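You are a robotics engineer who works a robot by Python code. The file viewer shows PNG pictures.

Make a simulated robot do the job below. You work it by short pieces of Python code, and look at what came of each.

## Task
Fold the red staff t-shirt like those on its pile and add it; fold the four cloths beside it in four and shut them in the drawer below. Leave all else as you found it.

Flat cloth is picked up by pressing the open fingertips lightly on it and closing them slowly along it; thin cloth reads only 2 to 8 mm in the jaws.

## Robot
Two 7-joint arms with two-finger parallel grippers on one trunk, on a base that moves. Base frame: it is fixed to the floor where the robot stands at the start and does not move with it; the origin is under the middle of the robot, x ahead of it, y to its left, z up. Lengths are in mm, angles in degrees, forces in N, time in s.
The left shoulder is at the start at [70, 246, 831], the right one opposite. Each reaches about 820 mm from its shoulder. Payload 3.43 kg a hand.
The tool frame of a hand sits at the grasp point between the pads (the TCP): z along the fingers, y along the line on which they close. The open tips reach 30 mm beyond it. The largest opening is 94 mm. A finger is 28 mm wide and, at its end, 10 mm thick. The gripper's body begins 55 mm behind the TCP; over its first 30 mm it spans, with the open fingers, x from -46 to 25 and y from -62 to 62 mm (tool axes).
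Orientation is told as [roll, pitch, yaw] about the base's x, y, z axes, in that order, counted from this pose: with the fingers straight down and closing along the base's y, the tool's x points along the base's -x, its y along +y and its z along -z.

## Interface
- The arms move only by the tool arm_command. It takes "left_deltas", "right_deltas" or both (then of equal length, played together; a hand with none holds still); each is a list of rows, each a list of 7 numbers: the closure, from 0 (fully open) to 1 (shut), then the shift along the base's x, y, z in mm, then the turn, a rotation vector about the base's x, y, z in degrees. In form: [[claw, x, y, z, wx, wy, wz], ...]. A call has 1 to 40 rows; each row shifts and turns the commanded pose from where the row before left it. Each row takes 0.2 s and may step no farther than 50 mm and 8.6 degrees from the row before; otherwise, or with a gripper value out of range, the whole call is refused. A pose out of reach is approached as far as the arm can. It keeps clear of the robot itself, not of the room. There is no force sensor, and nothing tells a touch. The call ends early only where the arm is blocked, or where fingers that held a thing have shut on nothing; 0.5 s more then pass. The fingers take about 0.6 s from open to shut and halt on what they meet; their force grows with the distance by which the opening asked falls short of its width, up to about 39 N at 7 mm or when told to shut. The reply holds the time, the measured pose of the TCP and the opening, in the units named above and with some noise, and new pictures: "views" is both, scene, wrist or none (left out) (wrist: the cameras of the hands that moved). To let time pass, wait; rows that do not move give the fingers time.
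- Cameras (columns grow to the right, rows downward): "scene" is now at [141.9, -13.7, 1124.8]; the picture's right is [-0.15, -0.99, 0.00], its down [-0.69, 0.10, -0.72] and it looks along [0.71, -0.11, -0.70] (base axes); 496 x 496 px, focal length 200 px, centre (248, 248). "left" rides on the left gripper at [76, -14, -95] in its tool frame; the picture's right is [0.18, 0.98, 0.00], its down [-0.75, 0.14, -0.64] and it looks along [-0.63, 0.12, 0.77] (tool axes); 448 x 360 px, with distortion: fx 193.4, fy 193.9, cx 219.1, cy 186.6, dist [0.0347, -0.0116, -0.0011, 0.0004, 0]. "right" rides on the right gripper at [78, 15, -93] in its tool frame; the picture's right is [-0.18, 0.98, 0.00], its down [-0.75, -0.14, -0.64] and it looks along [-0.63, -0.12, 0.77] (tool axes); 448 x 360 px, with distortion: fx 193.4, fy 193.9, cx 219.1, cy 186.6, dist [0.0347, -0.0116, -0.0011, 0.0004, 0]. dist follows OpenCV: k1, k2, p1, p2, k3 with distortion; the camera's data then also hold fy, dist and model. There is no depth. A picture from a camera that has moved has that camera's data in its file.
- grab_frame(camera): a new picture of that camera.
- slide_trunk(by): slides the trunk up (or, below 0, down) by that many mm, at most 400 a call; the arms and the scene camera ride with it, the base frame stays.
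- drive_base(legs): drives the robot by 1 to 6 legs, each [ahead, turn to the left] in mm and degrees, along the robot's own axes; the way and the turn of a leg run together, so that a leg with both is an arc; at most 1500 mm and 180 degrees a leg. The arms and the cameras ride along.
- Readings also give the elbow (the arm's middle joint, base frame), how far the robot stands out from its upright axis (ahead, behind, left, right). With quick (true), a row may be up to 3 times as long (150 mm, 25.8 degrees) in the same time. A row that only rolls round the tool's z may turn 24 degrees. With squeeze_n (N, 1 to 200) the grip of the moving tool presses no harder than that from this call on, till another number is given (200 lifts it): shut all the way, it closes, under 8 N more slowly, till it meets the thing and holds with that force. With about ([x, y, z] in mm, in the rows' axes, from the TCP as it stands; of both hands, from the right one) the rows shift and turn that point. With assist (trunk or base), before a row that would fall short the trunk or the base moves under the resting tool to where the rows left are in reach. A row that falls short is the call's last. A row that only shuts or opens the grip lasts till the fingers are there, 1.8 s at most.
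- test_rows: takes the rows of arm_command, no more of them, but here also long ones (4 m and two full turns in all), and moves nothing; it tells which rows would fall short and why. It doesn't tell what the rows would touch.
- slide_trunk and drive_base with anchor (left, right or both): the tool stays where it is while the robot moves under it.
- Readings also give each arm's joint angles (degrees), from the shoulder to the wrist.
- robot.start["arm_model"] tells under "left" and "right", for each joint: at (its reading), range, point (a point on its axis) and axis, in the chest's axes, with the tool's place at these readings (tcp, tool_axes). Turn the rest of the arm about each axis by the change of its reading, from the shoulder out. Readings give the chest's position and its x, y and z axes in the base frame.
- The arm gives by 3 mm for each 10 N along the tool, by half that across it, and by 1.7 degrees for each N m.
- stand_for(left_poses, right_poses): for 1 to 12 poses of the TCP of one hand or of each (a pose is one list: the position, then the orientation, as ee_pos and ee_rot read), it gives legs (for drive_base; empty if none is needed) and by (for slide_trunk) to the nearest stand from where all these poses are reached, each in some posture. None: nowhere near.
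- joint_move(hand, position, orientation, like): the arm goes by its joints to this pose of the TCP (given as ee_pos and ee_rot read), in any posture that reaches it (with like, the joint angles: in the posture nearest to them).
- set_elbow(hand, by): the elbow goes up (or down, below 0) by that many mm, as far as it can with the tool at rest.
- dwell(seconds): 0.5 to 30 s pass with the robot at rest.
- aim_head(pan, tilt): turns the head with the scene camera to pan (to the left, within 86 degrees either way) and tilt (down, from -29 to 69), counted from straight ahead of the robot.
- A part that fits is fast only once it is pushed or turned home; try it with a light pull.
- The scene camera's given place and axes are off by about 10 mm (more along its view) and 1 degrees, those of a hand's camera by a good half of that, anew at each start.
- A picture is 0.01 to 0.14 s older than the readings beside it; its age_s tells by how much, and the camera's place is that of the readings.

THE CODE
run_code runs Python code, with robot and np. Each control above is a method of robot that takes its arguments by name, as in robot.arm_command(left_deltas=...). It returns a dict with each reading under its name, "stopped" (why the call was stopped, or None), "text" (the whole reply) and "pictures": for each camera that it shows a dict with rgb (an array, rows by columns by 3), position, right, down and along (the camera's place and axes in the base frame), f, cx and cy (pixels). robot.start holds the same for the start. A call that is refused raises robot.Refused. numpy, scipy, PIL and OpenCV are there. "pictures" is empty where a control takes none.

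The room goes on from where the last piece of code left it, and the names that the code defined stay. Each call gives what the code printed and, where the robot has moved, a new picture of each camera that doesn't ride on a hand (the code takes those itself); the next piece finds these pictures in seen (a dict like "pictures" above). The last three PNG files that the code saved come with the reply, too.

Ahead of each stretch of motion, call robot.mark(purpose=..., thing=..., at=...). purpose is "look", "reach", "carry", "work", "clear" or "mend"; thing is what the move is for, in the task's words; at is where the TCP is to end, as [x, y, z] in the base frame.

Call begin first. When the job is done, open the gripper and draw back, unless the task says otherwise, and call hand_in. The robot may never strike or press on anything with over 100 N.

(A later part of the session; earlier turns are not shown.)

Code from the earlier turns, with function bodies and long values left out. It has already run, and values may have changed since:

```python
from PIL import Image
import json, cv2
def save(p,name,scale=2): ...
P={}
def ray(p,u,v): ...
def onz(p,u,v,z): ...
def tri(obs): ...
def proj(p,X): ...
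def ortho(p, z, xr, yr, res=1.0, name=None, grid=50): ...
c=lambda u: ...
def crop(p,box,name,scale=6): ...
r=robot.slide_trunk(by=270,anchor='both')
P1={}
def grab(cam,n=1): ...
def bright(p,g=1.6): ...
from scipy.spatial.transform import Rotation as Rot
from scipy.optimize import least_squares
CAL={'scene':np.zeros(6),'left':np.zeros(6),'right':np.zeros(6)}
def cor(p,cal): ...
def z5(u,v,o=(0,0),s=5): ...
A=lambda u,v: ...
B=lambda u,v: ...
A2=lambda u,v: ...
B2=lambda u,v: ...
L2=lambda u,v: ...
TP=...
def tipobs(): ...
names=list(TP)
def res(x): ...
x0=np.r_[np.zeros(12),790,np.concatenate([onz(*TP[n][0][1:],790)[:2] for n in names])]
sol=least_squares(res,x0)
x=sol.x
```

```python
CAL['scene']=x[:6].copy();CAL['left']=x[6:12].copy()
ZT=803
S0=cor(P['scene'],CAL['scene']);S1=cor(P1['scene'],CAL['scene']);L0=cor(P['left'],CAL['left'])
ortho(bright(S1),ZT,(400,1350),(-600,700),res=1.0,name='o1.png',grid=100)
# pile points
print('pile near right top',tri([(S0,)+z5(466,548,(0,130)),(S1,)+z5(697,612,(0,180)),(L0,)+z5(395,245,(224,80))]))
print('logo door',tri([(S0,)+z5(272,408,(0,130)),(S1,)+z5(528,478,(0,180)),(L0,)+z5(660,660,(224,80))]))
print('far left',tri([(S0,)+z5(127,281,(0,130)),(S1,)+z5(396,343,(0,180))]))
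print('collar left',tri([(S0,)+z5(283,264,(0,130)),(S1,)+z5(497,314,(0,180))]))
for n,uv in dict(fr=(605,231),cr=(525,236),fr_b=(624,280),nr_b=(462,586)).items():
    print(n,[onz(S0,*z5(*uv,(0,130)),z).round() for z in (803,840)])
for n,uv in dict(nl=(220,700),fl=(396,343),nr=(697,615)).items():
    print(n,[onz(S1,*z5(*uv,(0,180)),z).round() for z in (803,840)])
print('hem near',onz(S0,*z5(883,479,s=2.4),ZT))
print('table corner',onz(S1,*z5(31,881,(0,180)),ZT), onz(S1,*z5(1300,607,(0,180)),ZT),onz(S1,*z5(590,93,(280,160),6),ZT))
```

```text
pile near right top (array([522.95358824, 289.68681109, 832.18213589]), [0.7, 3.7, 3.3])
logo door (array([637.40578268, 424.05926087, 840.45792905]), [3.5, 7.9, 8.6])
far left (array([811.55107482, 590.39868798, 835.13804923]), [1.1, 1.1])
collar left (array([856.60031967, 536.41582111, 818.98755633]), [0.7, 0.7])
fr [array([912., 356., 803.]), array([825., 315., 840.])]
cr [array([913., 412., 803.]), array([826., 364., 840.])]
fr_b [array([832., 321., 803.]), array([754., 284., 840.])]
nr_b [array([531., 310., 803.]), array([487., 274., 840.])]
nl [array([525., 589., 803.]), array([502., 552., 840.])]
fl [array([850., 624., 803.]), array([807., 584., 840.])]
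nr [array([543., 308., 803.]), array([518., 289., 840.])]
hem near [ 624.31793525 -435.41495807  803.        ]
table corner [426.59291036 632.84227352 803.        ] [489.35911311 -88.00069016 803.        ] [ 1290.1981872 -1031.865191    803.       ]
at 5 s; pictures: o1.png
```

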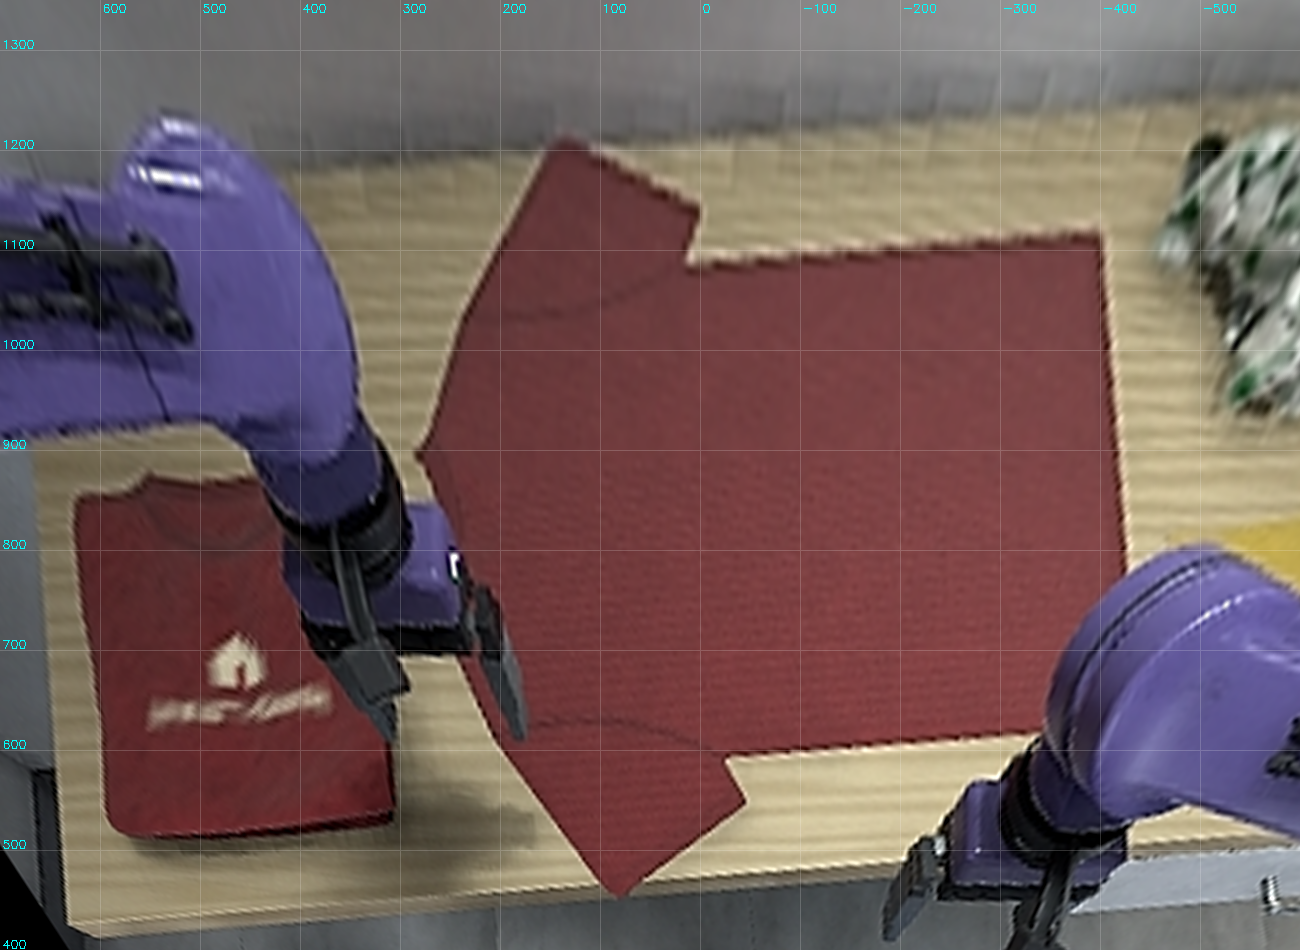

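```python
from scipy.interpolate import PchipInterpolator, CubicSpline
AT=4.5
RT=Rot.from_euler('z',AT,degrees=True)
def W(u,v,z): return RT.apply([u,v,z])
def T(X): return RT.inv().apply(np.array(X,float))
def ori(yaw,lean=0,ldir=0):
    # yaw in the table frame; lean: finger tips swing toward table direction ldir (deg)
    ax=np.array([np.sin(np.radians(ldir)),-np.cos(np.radians(ldir)),0])
    return RT*Rot.from_rotvec(np.radians(lean)*ax)*Rot.from_euler('z',yaw,degrees=True)
CM={};LAST={}
def sync(r,hands=('left','right')):
    LAST.update({k:v for k,v in r.items() if k!='pictures'})
    for h in hands:
        c=CM.get(h,[None,None,0.0])[2]
        CM[h]=[np.array(r[h+'_ee_pos'],float),Rot.from_euler('xyz',r[h+'_ee_rot'],degrees=True),c]
sync(r)
def cl(w): return float(np.clip(1-w/94.0,0,1))
def plan(h,wps,n,ease=True,ts=None,start=None):
    # wps: list of (pos(base),Rot or None,claw or None); smooth path from the commanded pose, n rows
    s0=start or CM[h]
    Ps=[s0[0]];Rs=[s0[1]];Cs=[s0[2]]
    for w in wps:
        Ps.append(np.array(w[0],float) if w[0] is not None else Ps[-1]);Rs.append(w[1] if len(w)>1 and w[1] is not None else Rs[-1]);Cs.append(w[2] if len(w)>2 and w[2] is not None else Cs[-1])
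    Ps=np.array(Ps)
    if ts is None:
        d=[max(np.linalg.norm(Ps[i+1]-Ps[i]),5*np.degrees((Rs[i+1]*Rs[i].inv()).magnitude()),1e-3) for i in range(len(Ps)-1)]
        ts=np.r_[0,np.cumsum(d)]/np.sum(d)
    else: ts=np.r_[0,ts]/ts[-1]
    t=np.arange(1,n+1)/n
    if ease: t=0.35*t+0.65*(0.5-0.5*np.cos(np.pi*t))
    t=np.clip(t,0,1)
    pp=PchipInterpolator(ts,Ps)(t)
    from scipy.spatial.transform import Slerp
    rr=Slerp(ts,Rot.concatenate(Rs))(t);cc=np.interp(t,ts,Cs)
    return [[pp[i],rr[i],float(cc[i])] for i in range(n)]
def rows(h,seq,start=None):
    out=[];p,R_,c=start or CM[h]
    for q,S,c in seq:
        out.append([float(c)]+[float(a) for a in q-p]+[float(a) for a in np.degrees((S*R_.inv()).as_rotvec())]);p,R_=q,S
    return out
def status(r=None):
    r=r or LAST
    for h in('left','right'):
        e=np.array(r[h+'_ee_pos'])-CM[h][0]
        print(h,'T',T(r[h+'_ee_pos']).round(1),'err',T(e).round(1),'rot',r[h+'_ee_rot'],'w',r[h+'_width'],'q',np.round(r[h+'_joint angles']).astype(int).tolist())
def run(L=None,R=None,test=False,quiet=False,**kw):
    S={h:s for h,s in(('left',L),('right',R)) if s is not None}
    n=max(len(s) for s in S.values())
    S={h:list(s)+[s[-1]]*(n-len(s)) for h,s in S.items()}
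    if test:
        k=int(np.ceil(n/40))
        a={h+'_deltas':rows(h,s[::-1][::k][::-1]) for h,s in S.items()}
        t=robot.test_rows(**a);print(t['text']);return t
    allr={h:np.array(rows(h,s)) for h,s in S.items()}
    for h,a in allr.items():
        m=3 if kw.get('quick') else 1
        assert np.linalg.norm(a[:,1:4],axis=1).max()<=50*m and np.linalg.norm(a[:,4:],axis=1).max()<=8.6*m,(h,np.linalg.norm(a[:,1:4],axis=1).max(),np.linalg.norm(a[:,4:],axis=1).max())
    for i in range(0,n,40):
        a={h+'_deltas':rows(h,s[i:i+40]) for h,s in S.items()}
        r=robot.arm_command(**a,**kw)
        LAST.update({k:v for k,v in r.items() if k!='pictures'})
        for h,s in S.items(): CM[h]=list(s[i:i+40][-1])
        far=max(np.linalg.norm(np.array(r[h+'_ee_pos'])-CM[h][0]) for h in S)
        if r['stopped'] or far>12:
            print('STOPPED',r['stopped'],far);print(r['text']);status(r);sync(r,tuple(S));raise RuntimeError('stopped')
    if not quiet: status(r)
    return r
def G(cam,n=1): return cor(grab(cam,n),CAL[cam])
def tview(p,z,ur,vr,res=1.0,name=None,grid=50,g=1.4,marks=()):
    q=bright(p,g)
    for k in('position','right','down','along'): q[k]=T(p[k])
    im=ortho(q,z,ur,vr,res,None,grid)
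    for m in marks: cv2.drawMarker(im,(int((vr[1]-m[1])/res),int((ur[1]-m[0])/res)),(0,255,0),cv2.MARKER_CROSS,12,1)
    if name: Image.fromarray(im).save(name)
    return im
zt=ZT+30
Ls=plan('left',[(W(505,35,zt+60),ori(-90),cl(44)),(W(505,35,zt),),(W(305,35,zt+15),),(W(490,35,zt+170),),(W(680,35,zt+15),ori(-90,8,0))],36)
Rs=plan('right',[(W(616,-455,zt+60),ori(90),cl(44)),(W(616,-455,zt),),(W(416,-455,zt+15),),(W(490,-455,zt+60),),(W(560,-455,zt+15),)],36)
t=run(Ls,Rs,test=True)
print(t.keys())
```

```text
every row is in reach
dict_keys(['stopped', 'text', 'every row is in reach', 'pictures'])
at 5 s; pictures: scene
```

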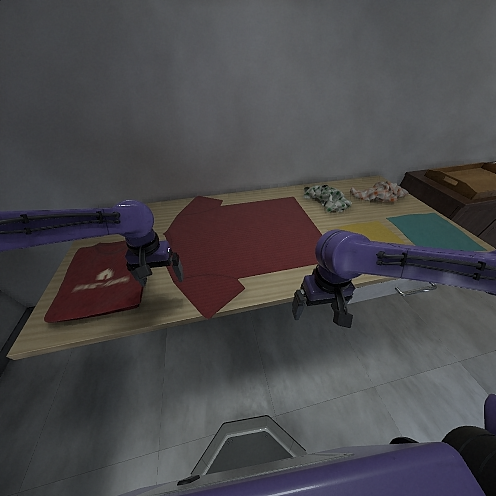

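```python
robot.mark(purpose="reach",thing="red staff t-shirt: near sleeve and hem corner",at=W(505,35,zt).round().tolist())
Ls=plan('left',[(W(505,35,zt+45),ori(-90),cl(46))],16)
Rs=plan('right',[(W(616,-455,zt+45),ori(90),cl(46))],16)
r=run(Ls,Rs)
P2={c:grab(c,2) for c in('left','right','scene')}
save(P2['left'],'left.png',2.4);save(P2['right'],'right.png',2.4)
a=tview(cor(P2['left'],CAL['left']),ZT,(400,700),(-150,150),0.5,g=1.1)
b=tview(cor(P2['right'],CAL['right']),ZT,(450,750),(-620,-320),0.5,g=1.1)
Image.fromarray(np.hstack([a,b])).save('o1.png')
```

```text
left T [505.4  35.5 879.1] err [0.4 0.5 1.1] rot [-0.2, -0.2, -85.4] w 46.1 q [116, 21, 54, 95, -45, -75, -4]
right T [ 615.9 -455.8  878.7] err [-0.1 -0.8  0.7] rot [0.3, -0.2, 94.5] w 46.1 q [90, 38, 83, 43, -52, -103, -58]
at 8 s; pictures: scene, left.png, right.png, o1.png
```

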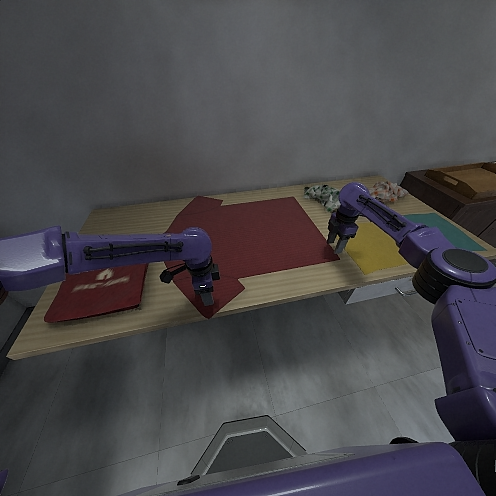

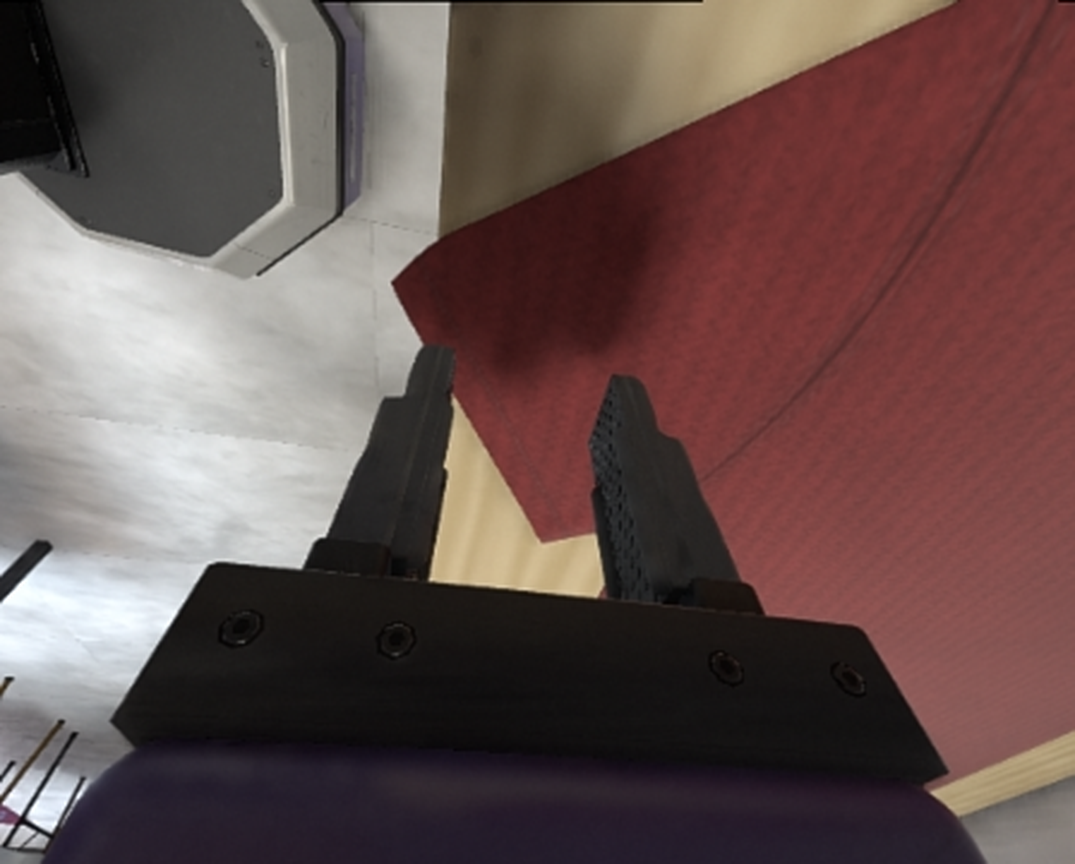

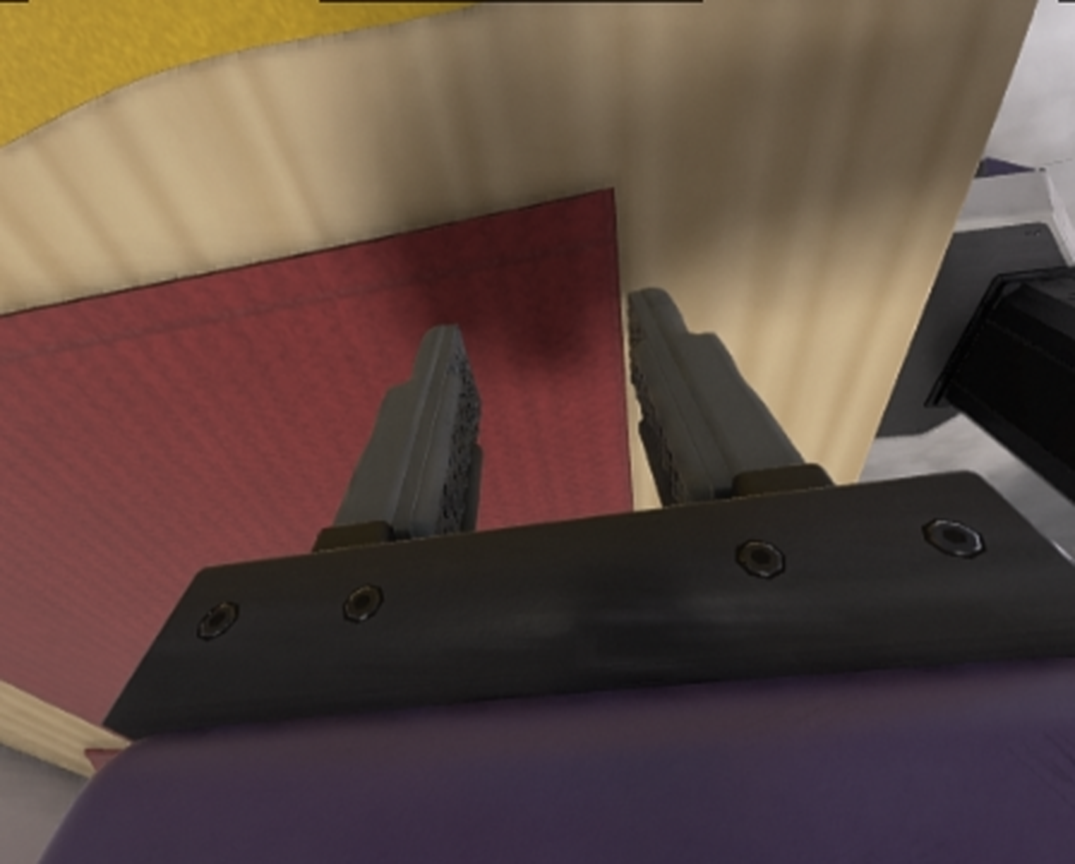

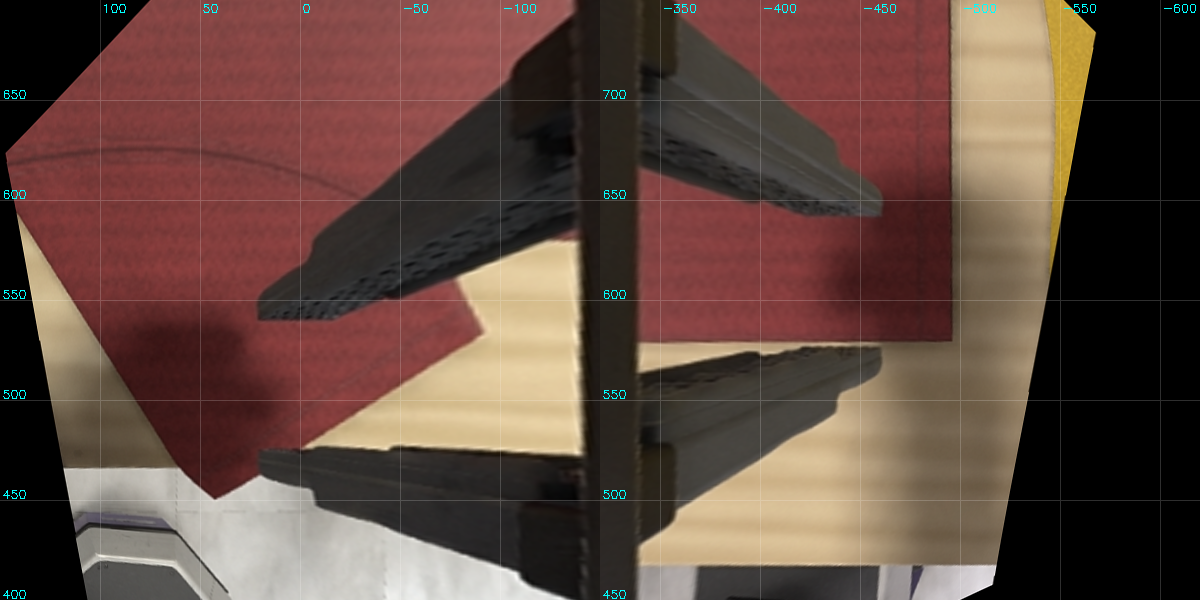

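```python
NOM={'left':dict(position=np.array([76,-14,-95.])),'right':dict(position=np.array([78,15,-93.]))}
def toolcam(p,pos,rot):
    M=Rot.from_euler('xyz',rot,degrees=True).as_matrix()@np.diag([-1,1,-1.])
    q=dict(p);q['position']=M.T@(np.array(p['position'])-pos)
    for k in('right','down','along'):q[k]=M.T@np.array(p[k])
    return q
TC={h:toolcam(P2[h],np.array(LAST[h+'_ee_pos']),LAST[h+'_ee_rot']) for h in('left','right')}
for h in TC: print({k:np.round(v,3) for k,v in TC[h].items() if k in('position','right','down','along')})
Q=lambda cam,p,u,v:(cam,p)+z5(u,v,s=2.4)
TP['n_tipin'].append(Q('left',P2['left'],542,543))
TP['n_hem']=[A2(883,479),Q('right',P2['right'],613,187)]
TP['edge1'].append(Q('left',P2['left'],439,239))
# gripper features: (cam,u,v,function of shared geometry g)
GF=[]
for cam,pts in dict(left=[(241,628),(396,639),(726,667),(849,678)],right=[(218,620),(363,603),(761,558),(953,538)]).items():
    for (u,v),sg,k in zip(pts,(-1,-1,1,1),(2,3,3,2)): GF.append((cam,u,v,(lambda g,sg=sg,k=k:[g[0],sg*g[k],g[1]]),0.5))
for cam,u,v,y,sx in [('left',368,336,-47,1),('left',692,387,47,1),('left',657,450,47,-1),('left',455,349,-23,1),('left',614,376,23,1),('left',588,441,23,-1),
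   ('right',377,340,-47,1),('right',410,412,-47,-1),('right',723,275,47,1),('right',713,362,47,-1),('right',457,325,-23,1),('right',481,402,-23,-1),('right',628,293,23,1)]:
    GF.append((cam,u,v,(lambda g,y=y,sx=sx:[sx*g[4],y+np.sign(y)*g[5],29.0]),1.0))
names=list(TP)
def res(x):
    cal={'scene':x[:6],'left':x[6:12],'right':x[12:18]};zt=x[18];g=x[19:25]
    out=list(x[:3]/8)+list(x[3:6]/0.8)+list(x[6:9]/3)+list(x[9:12]/0.4)+list(x[12:15]/3)+list(x[15:18]/0.4)+[(g[4]-13)/2,g[5]/1]
    for i,n in enumerate(names):
        X=[x[25+2*i],x[26+2*i],zt]
        for cam,p,u,v in TP[n]: out+=list((proj(cor(p,cal[cam]),X)[0][0]-[u,v])/0.6)
    for (cam,p,u,v),X in tipobs(): out+=list((proj(cor(p,cal[cam]),X)[0][0]-[u,v])/2.0)
    for cam,u,v,fn,sd in GF: out+=list((proj(cor(TC[cam],cal[cam]),fn(g))[0][0]-z5(u,v,s=2.4))/sd)
    return np.array(out)
x0=np.r_[np.zeros(18),803,20,-55,45,25,13,0,np.concatenate([onz(*TP[n][0][1:],803)[:2] for n in names])]
sol=least_squares(res,x0);x=sol.x
np.set_printoptions(suppress=True,linewidth=160)
print(np.round(x[:25],2));print(np.round(sol.fun,1))
print(np.sqrt(np.diag(np.linalg.inv(sol.jac.T@sol.jac)))[:25].round(2))
for i,n in enumerate(names):print(n,T([*x[25+2*i:27+2*i],0])[:2].round())
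# the robot's own column
L2c=cor(P2['left'],x[6:12]);R2c=cor(P2['right'],x[12:18])
for z in (200,250,300): print(z,onz(L2c,*z5(86,176,s=2.4),z).round(),onz(L2c,*z5(342,212,s=2.4),z).round(),onz(R2c,*z5(925,405,s=2.4),z).round(),onz(R2c,*z5(990,275,s=2.4),z).round())
```

```text
{'position': array([ 76.284, -13.628, -94.32 ]), 'right': array([0.184, 0.983, 0.001]), 'down': array([-0.754,  0.142, -0.641]), 'along': array([-0.63 ,  0.117,  0.768])}
{'position': array([ 77.839,  14.169, -94.299]), 'right': array([-0.184,  0.983, -0.002]), 'down': array([-0.753, -0.142, -0.643]), 'along': array([-0.632, -0.117,  0.766])}
[-10.85  -2.28  -1.37  -0.46  -0.47   0.05  -1.4   -3.55  -3.17   0.18   0.08   0.51  -6.79   9.06   7.5   -0.34   0.14   0.18 803.89  23.73 -64.9   39.73
  21.84  13.27   1.17]
[-1.4 -0.3 -0.2 -0.6 -0.6  0.1 -0.5 -1.2 -1.1  0.5  0.2  1.3 -2.3  3.   2.5 -0.8  0.4  0.4  0.1  1.2 -0.9  0.7  0.   0.3 -0.5  0.4  1.1  0.5  0.7  0.4  0.1
 -0.5  1.2 -0.7 -0.8 -0.4 -1.2 -1.1 -0.8 -0.6 -0.   0.3 -0.   0.1  0.1  0.5 -0.1 -0.4 -0.3  0.4  0.3 -0.3 -0.4 -0.1  0.5  0.1 -0.3  0.1 -0.6  0.6 -0.5 -0.3
  0.4 -0.9  0.1  0.1  1.8 -0.6  0.9 -0.5 -0.5  0.2 -0.4 -0.2  0.2 -0.9 -0.3 -0.2  0.2  0.4 -0.1  0.8  0.4  0.1 -0.3 -0.1 -0.6  0.2  0.3 -0.2  1.2  0.  -1.5
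 -0.2  0.3  0.5  0.1  0.3 -0.1 -0.4  1.1  0.4 -0.1 -0.4 -0.4  0.3 -0.5  0.3  0.4  0.5  0.1 -0.1 -0.2 -0.3  0.6  0.1]
[2.7  2.28 1.65 0.23 0.23 0.16 0.54 0.61 0.95 0.22 0.2  0.12 0.34 0.67 0.93 0.28 0.18 0.12 1.44 1.23 0.84 0.93 0.52 0.25 0.31]
n_under [584. -70.]
n_tipin [538. -89.]
n_sh [622. 159.]
n_col [755. 218.]
f_tipin [1136.  -87.]
f_under [1079.  -72.]
f_hem [1078. -484.]
edge1 [469.  64.]
n_hem [ 588. -485.]
200 [ -94. -141.  200.] [258. -92. 200.] [-97. 163. 200.] [ -86. -100.  200.]
250 [ -57. -122.  250.] [272. -76. 250.] [-49. 121. 250.] [ -39. -124.  250.]
300 [ -20. -103.  300.] [286. -60. 300.] [ -1.  80. 300.] [   9. -149.  300.]
at 8 s; pictures: none, as the robot has not moved
```

```python
CAL['scene']=x[:6].copy();CAL['left']=x[6:12].copy();CAL['right']=x[12:18].copy()
ZT=804
Ls=plan('left',[(W(505,35,837),)],5)
Rs=plan('right',[(W(618,-459,837),)],5)
r=run(Ls,Rs)
for z in (834.5,832.5):
    r=run(plan('left',[(W(505,35,z),)],1),plan('right',[(W(618,-459,z),)],1))
P3={c:grab(c,1) for c in('left','right')}
def pair(a,b,name='hands.png',s=1.6,box=None):
    ims=[np.asarray(p['rgb']).astype(np.uint8) for p in(a,b)]
    if box: ims=[i[box[1]:box[3],box[0]:box[2]] for i in ims]
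    im=Image.fromarray(np.hstack(ims));im.resize((int(im.width*s),int(im.height*s)),Image.BICUBIC).save(name)
pair(P3['left'],P3['right'],s=3,box=(100,60,350,260))
```

```text
left T [505.8  35.  837.9] err [0.8 0.  0.9] rot [-0.2, -0.2, -85.2] w 46.1 q [112, 19, 51, 94, -49, -70, -5]
right T [ 617.7 -459.9  837.5] err [-0.3 -0.9  0.5] rot [0.2, -0.1, 94.3] w 46.1 q [86, 36, 81, 38, -54, -97, -63]
left T [505.   35.1 835.4] err [0.  0.1 0.9] rot [-0.2, -0.2, -85.3] w 46.1 q [111, 20, 52, 94, -50, -70, -4]
right T [ 618.  -459.8  834.9] err [ 0.  -0.8  0.4] rot [0.2, -0.1, 94.4] w 46.1 q [86, 36, 81, 38, -54, -97, -63]
left T [505.1  35.2 834.4] err [0.1 0.2 1.9] rot [-0.2, -0.2, -85.3] w 46.1 q [111, 20, 52, 94, -50, -70, -4]
right T [ 617.2 -459.7  833.2] err [-0.8 -0.7  0.7] rot [0.1, -0.1, 94.3] w 46.1 q [86, 36, 81, 38, -54, -96, -63]
at 11 s; pictures: scene, hands.png
```

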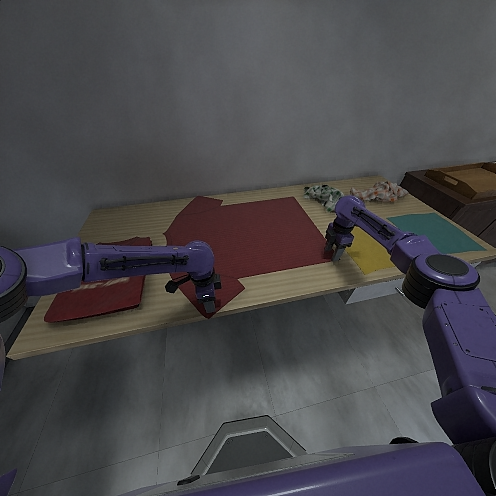

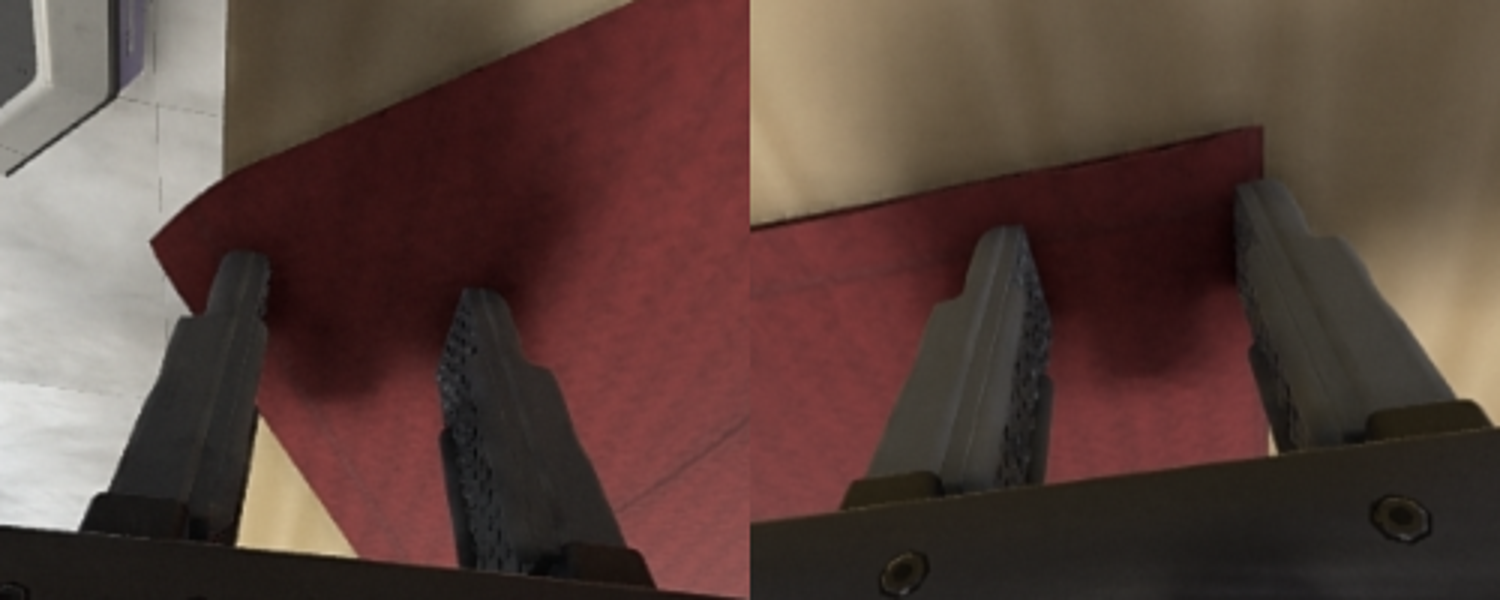

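```python
def hands(s=3,box=(100,60,350,260),g=1.3):
    global HL,HR
    HL=G('left');HR=G('right');pair(bright(HL,g),bright(HR,g),s=s,box=box)
r=run(plan('left',[(W(505,35,831.5),)],1),plan('right',[(W(618,-459,830.3),)],1))
r=run(plan('left',[(None,None,1.0)],8,ease=False),plan('right',[(None,None,1.0)],8,ease=False))
hands()
```

```text
left T [505.1  35.2 833.6] err [0.1 0.2 2.1] rot [-0.2, -0.2, -85.3] w 46.1 q [111, 20, 52, 94, -50, -70, -4]
right T [ 617.5 -459.7  832.7] err [-0.5 -0.7  2.4] rot [0.1, -0.1, 94.4] w 46.1 q [86, 36, 81, 38, -54, -96, -63]
left T [504.9  35.6 833.4] err [-0.1  0.6  1.9] rot [0.0, -0.3, -85.2] w 4.5 q [111, 20, 52, 94, -50, -70, -4]
right T [ 617.1 -458.9  832.6] err [-0.9  0.1  2.3] rot [-0.2, 0.0, 94.5] w 5.8 q [86, 36, 81, 39, -54, -96, -63]
at 19 s; pictures: scene, hands.png
```

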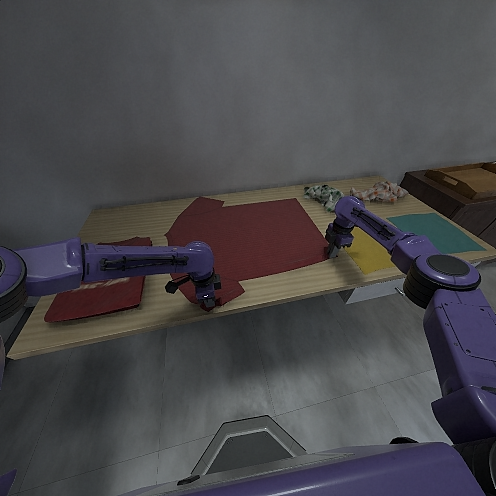

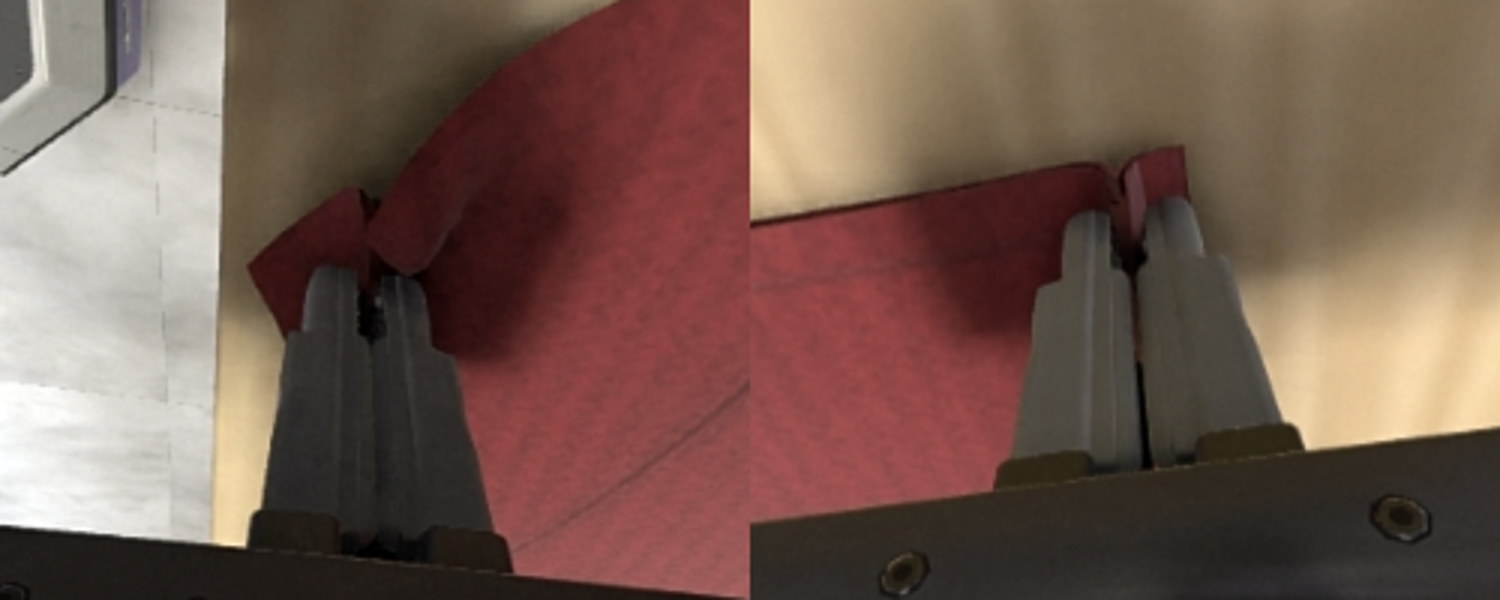

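```python
robot.mark(purpose="work",thing="red staff t-shirt: draw it nearer and fold the near side in",at=W(365,35,850).round().tolist())
r=run(plan('left',[(W(498,35,845),),(W(365,35,850),)],10),plan('right',[(W(611,-459,843),),(W(478,-459,846),)],10))
hands(s=1.6,box=None)
S=G('scene',2)
tview(S,ZT,(250,1250),(-600,600),1.0,'o1.png',100)
```

```text
left T [365.8  35.5 850.9] err [0.8 0.5 0.9] rot [-0.3, -0.1, -85.2] w 4.5 q [123, 22, 50, 124, -58, -62, 17]
right T [ 477.4 -459.3  846.7] err [-0.6 -0.3  0.7] rot [-0.2, -0.1, 94.5] w 5.4 q [90, 71, 80, 92, -61, -96, -45]
at 22 s; pictures: scene, hands.png, o1.png
```

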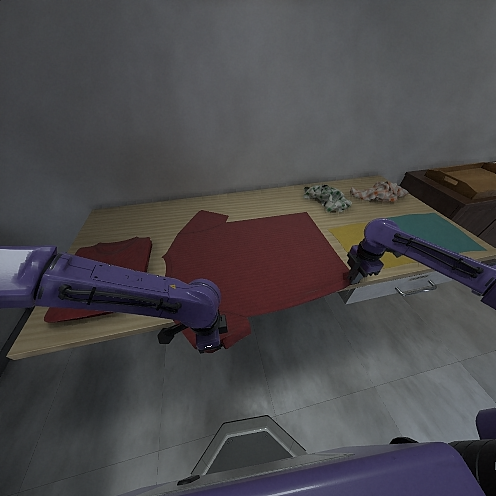

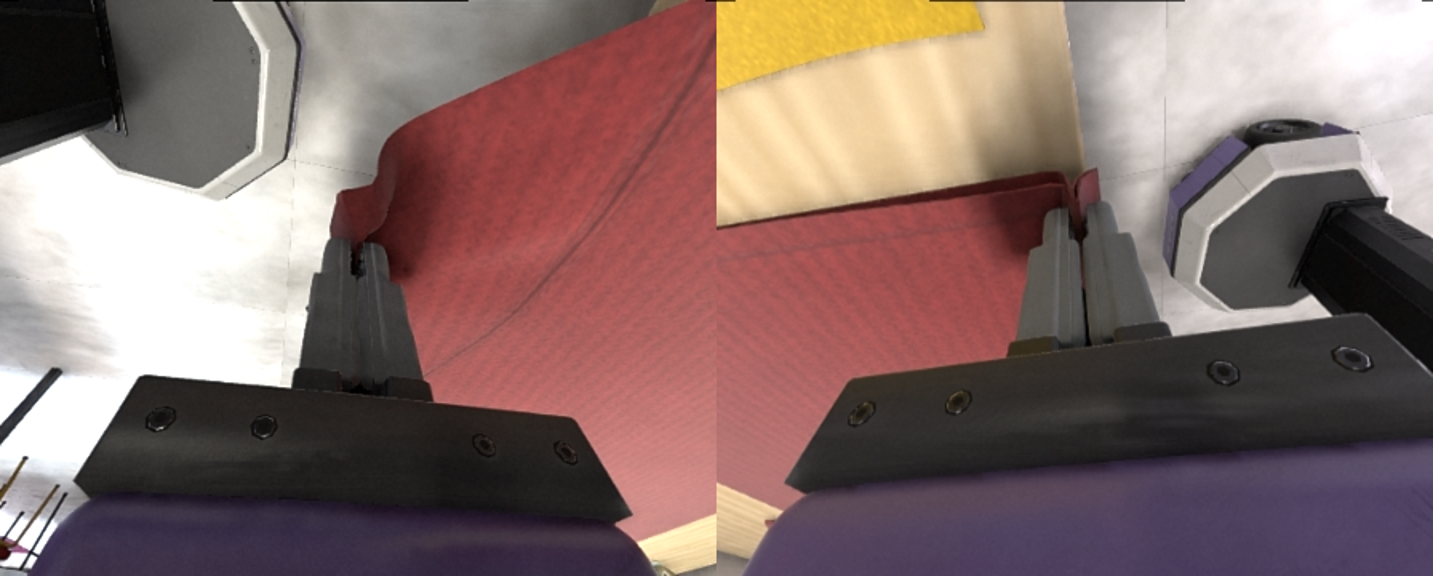

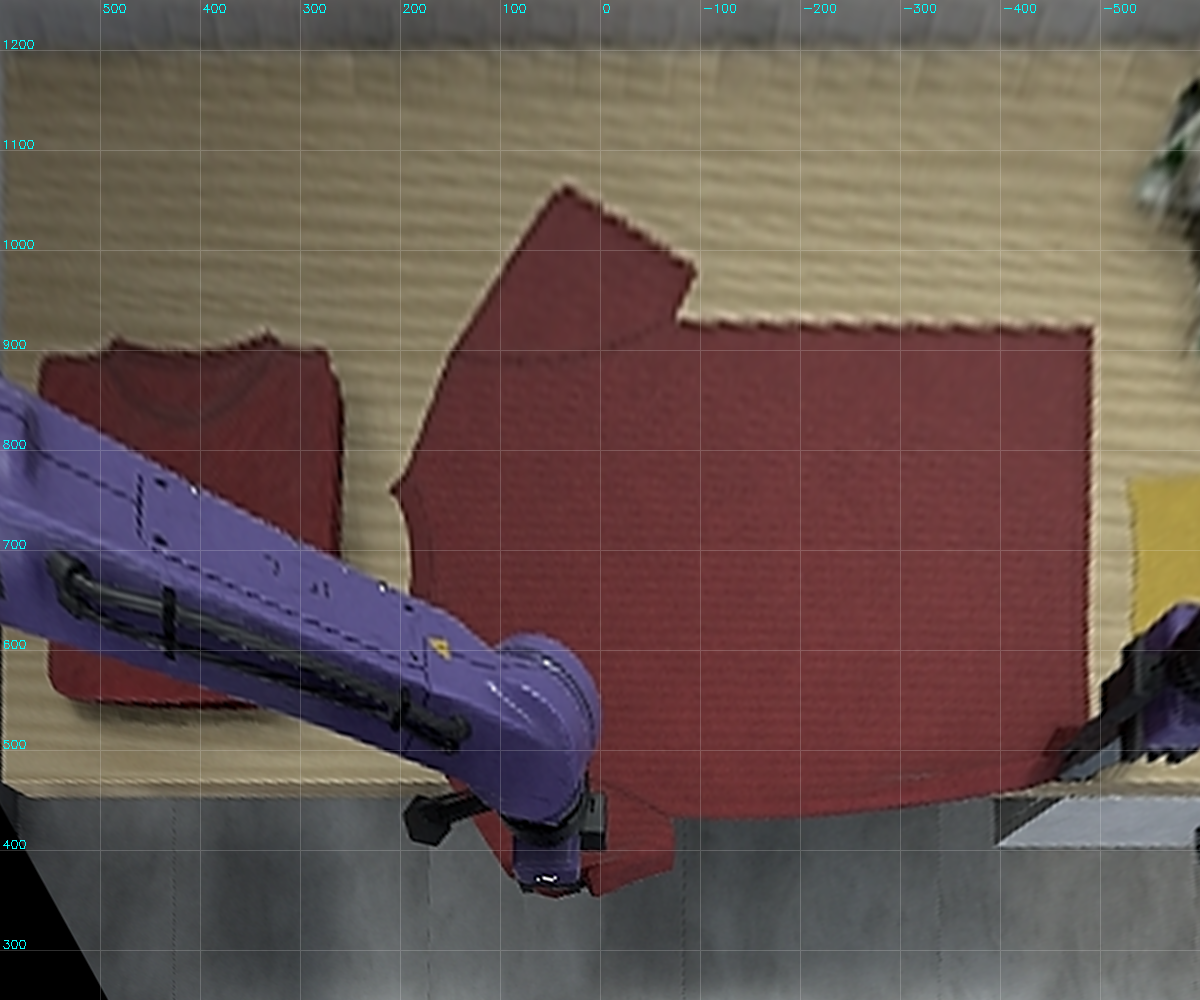

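```python
q=lambda u,v:z5(u,v,s=1.6)
print(tri([(HL,)+q(126,135),(HR,)+q(1324-717,205)]))
print(tri([(HL,)+q(126,135),(L2c,)+z5(86,176,s=2.4),(HR,)+q(1324-717,205)]))
print('base front right',tri([(HL,)+q(287,158),(HR,)+q(1166-717,215)]))
# column's front edges, cut with planes y=const
def ony(p,u,v,y):
    o,d=ray(p,u,v);return (o+d*(y-o[1])/d[1]).round()
for y in(-70,70): print(y,ony(HR,*q(1330-717,212),y),ony(HR,*q(1432-717,292),y),ony(HR,*q(1300-717,283),y),ony(HR,*q(1335-717,312),y))
for y in(-70,-90): print(y,ony(HL,*q(112,120),y),ony(HL,*q(1,165),y))
save(bright(HR,1.8),'right.png',2.5);save(bright(HL,1.8),'left.png',2.5)
```

```text
(array([ -48.6414874 , -118.85073939,  251.53877392]), [5.3, 5.3])
(array([ -49.55204842, -119.08801348,  253.6379378 ]), [3.4, 3.9, 7.3])
base front right (array([270.59337167, -98.48334751, 171.28311004]), [20.0, 20.0])
-70 [-107.  -70.  199.] [-84. -70. 513.] [104. -70. 459.] [ 92. -70. 543.]
70 [-314.   70.  -50.] [-284.   70.  370.] [-33.  70. 298.] [-48.  70. 410.]
-70 [-24. -70. 337.] [-14. -70. 572.]
-90 [-59. -90. 280.] [-47. -90. 537.]
at 22 s; pictures: right.png, left.png
```

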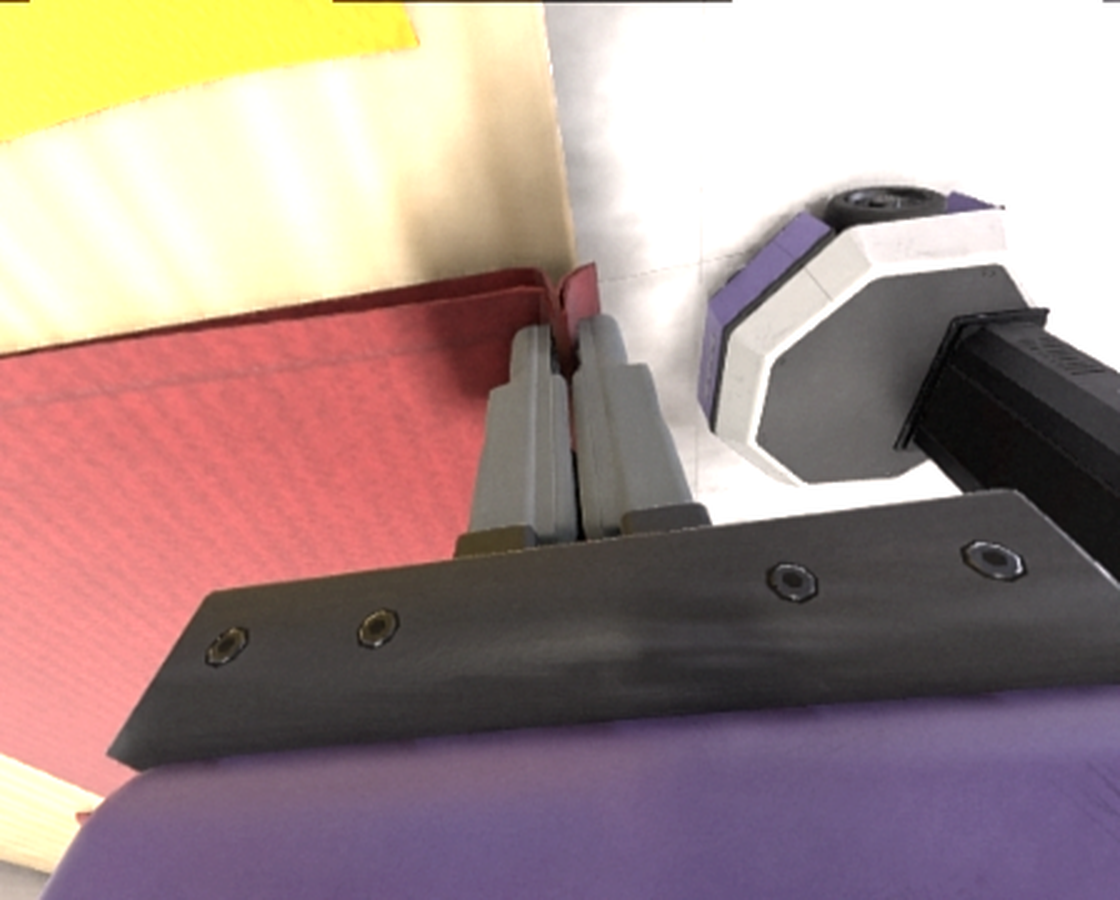

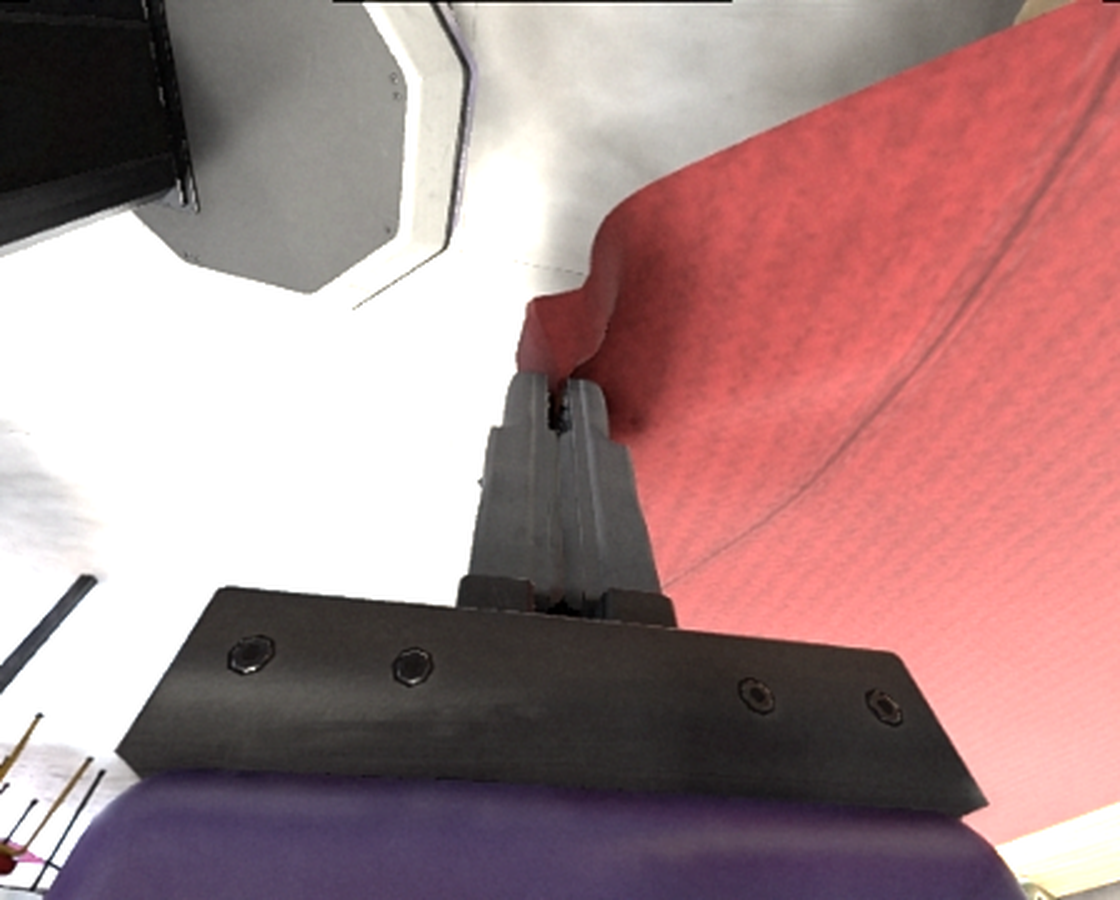

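```python
zt=ZT+30
def arc(uf,rad,v,angs,z0=0,k=0.88):
    return [W(uf-rad*np.cos(np.radians(a)),v,zt+z0+k*rad*np.sin(np.radians(a))) for a in angs]
robot.mark(purpose="work",thing="red staff t-shirt: fold the near side in",at=W(684,35,zt+14).round().tolist())
angs=[35,65,95,125,155]
Lw=[(W(341,35,zt+22),)]+[(p,ori(-90,l,0)) for p,l in zip(arc(518,172,35,angs,4),[0,0,0,1,4])]+[(W(684,35,zt+16),ori(-90,7,0))]
Rw=[(W(453,-459,zt+14),)]+[(p,) for p in arc(516,60,-459,angs,8)]+[(W(577,-459,zt+16),)]
ts=np.array([0.6,1.6,2.6,3.6,4.6,5.6,6.5])
Ls=plan('left',Lw,24,ts=ts);Rs=plan('right',Rw,24,ts=ts)
run(Ls,Rs,test=True)
r=run(Ls,Rs)
hands(s=1.6,box=None)
S=G('scene',2)
tview(S,ZT,(400,1150),(-600,400),0.8,'o1.png',100)
```

```text
every row is in reach
left T [684.5  35.  851. ] err [0.5 0.  1. ] rot [6.9, -0.1, -85.5] w 4.5 q [96, 1, 54, 37, -37, -81, -31]
right T [ 576.3 -459.7  850.5] err [-0.7 -0.7  0.5] rot [-0.1, -0.1, 94.5] w 5.4 q [89, 50, 81, 61, -56, -97, -54]
at 28 s; pictures: scene, hands.png, o1.png
```

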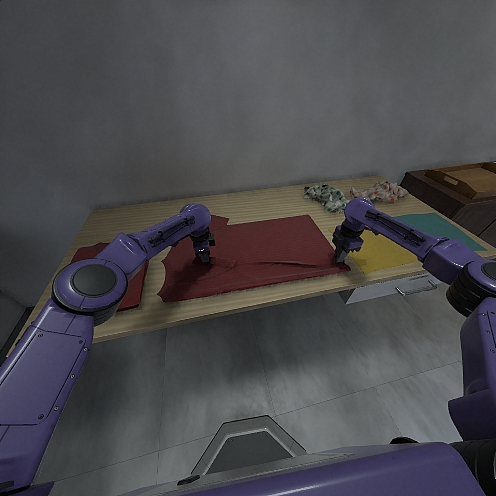

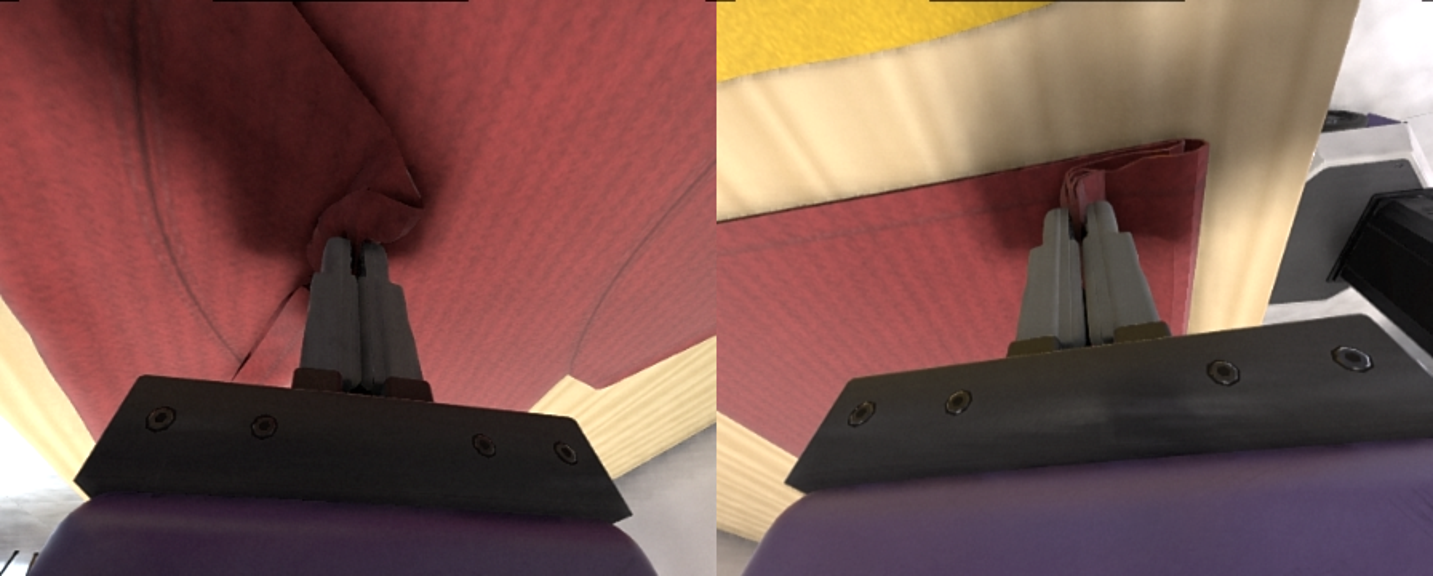

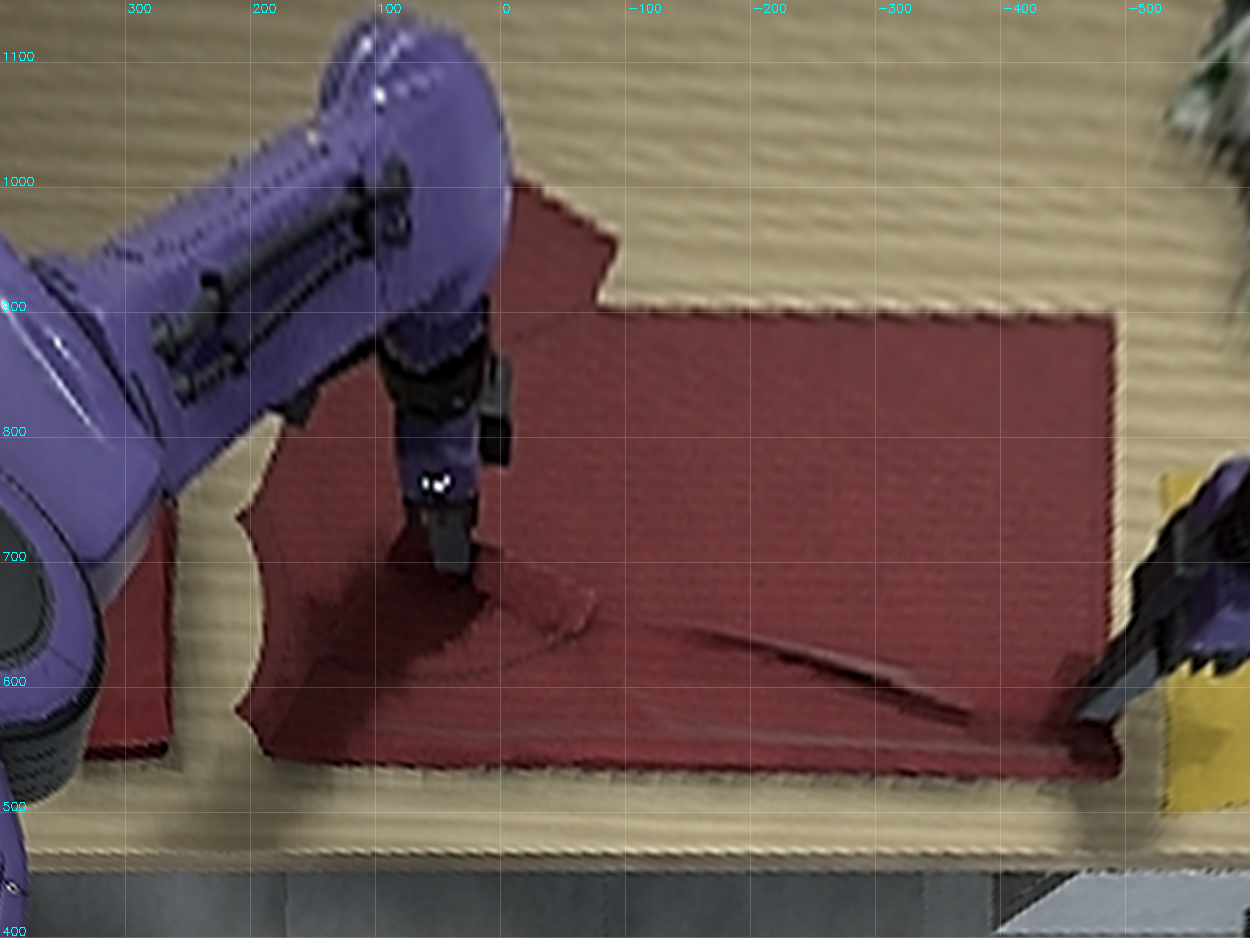

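```python
robot.mark(purpose="clear",thing="red staff t-shirt",at=W(700,35,zt+110).round().tolist())
Lw=[(W(698,35,zt+17),ori(-90,10,0),cl(50)),(W(712,35,zt+19),ori(-90,14,0),cl(70)),(W(752,35,zt+28),ori(-90,24,0)),(W(735,35,zt+70),ori(-90,20,0)),(W(660,35,zt+110),ori(-90,4,0))]
Rw=[(W(592,-459,zt+14),ori(90,2,0),cl(50)),(W(606,-459,zt+13),ori(90,4,0),cl(70)),(W(655,-459,zt+18),ori(90,12,0)),(W(650,-459,zt+65),ori(90,9,0)),(W(600,-459,zt+110),ori(90,0,0))]
ts=np.array([2,4,8,11,14.])
Ls=plan('left',Lw,14,ts=ts,ease=False);Rs=plan('right',Rw,14,ts=ts,ease=False)
run(Ls,Rs,test=True)
r=run(Ls,Rs)
hands(s=1.6,box=None)
S=G('scene',2)
tview(S,ZT,(400,1150),(-600,400),0.8,'o1.png',100)
```

```text
every row is in reach
left T [660.4  35.3 945.1] err [0.4 0.3 1.1] rot [4.2, 0.2, -85.4] w 70.4 q [108, 6, 57, 48, -31, -92, -23]
right T [ 599.6 -459.5  944.4] err [-0.4 -0.5  0.4] rot [0.0, 0.0, 94.5] w 70.4 q [96, 44, 85, 52, -49, -112, -50]
at 31 s; pictures: scene, hands.png, o1.png
```

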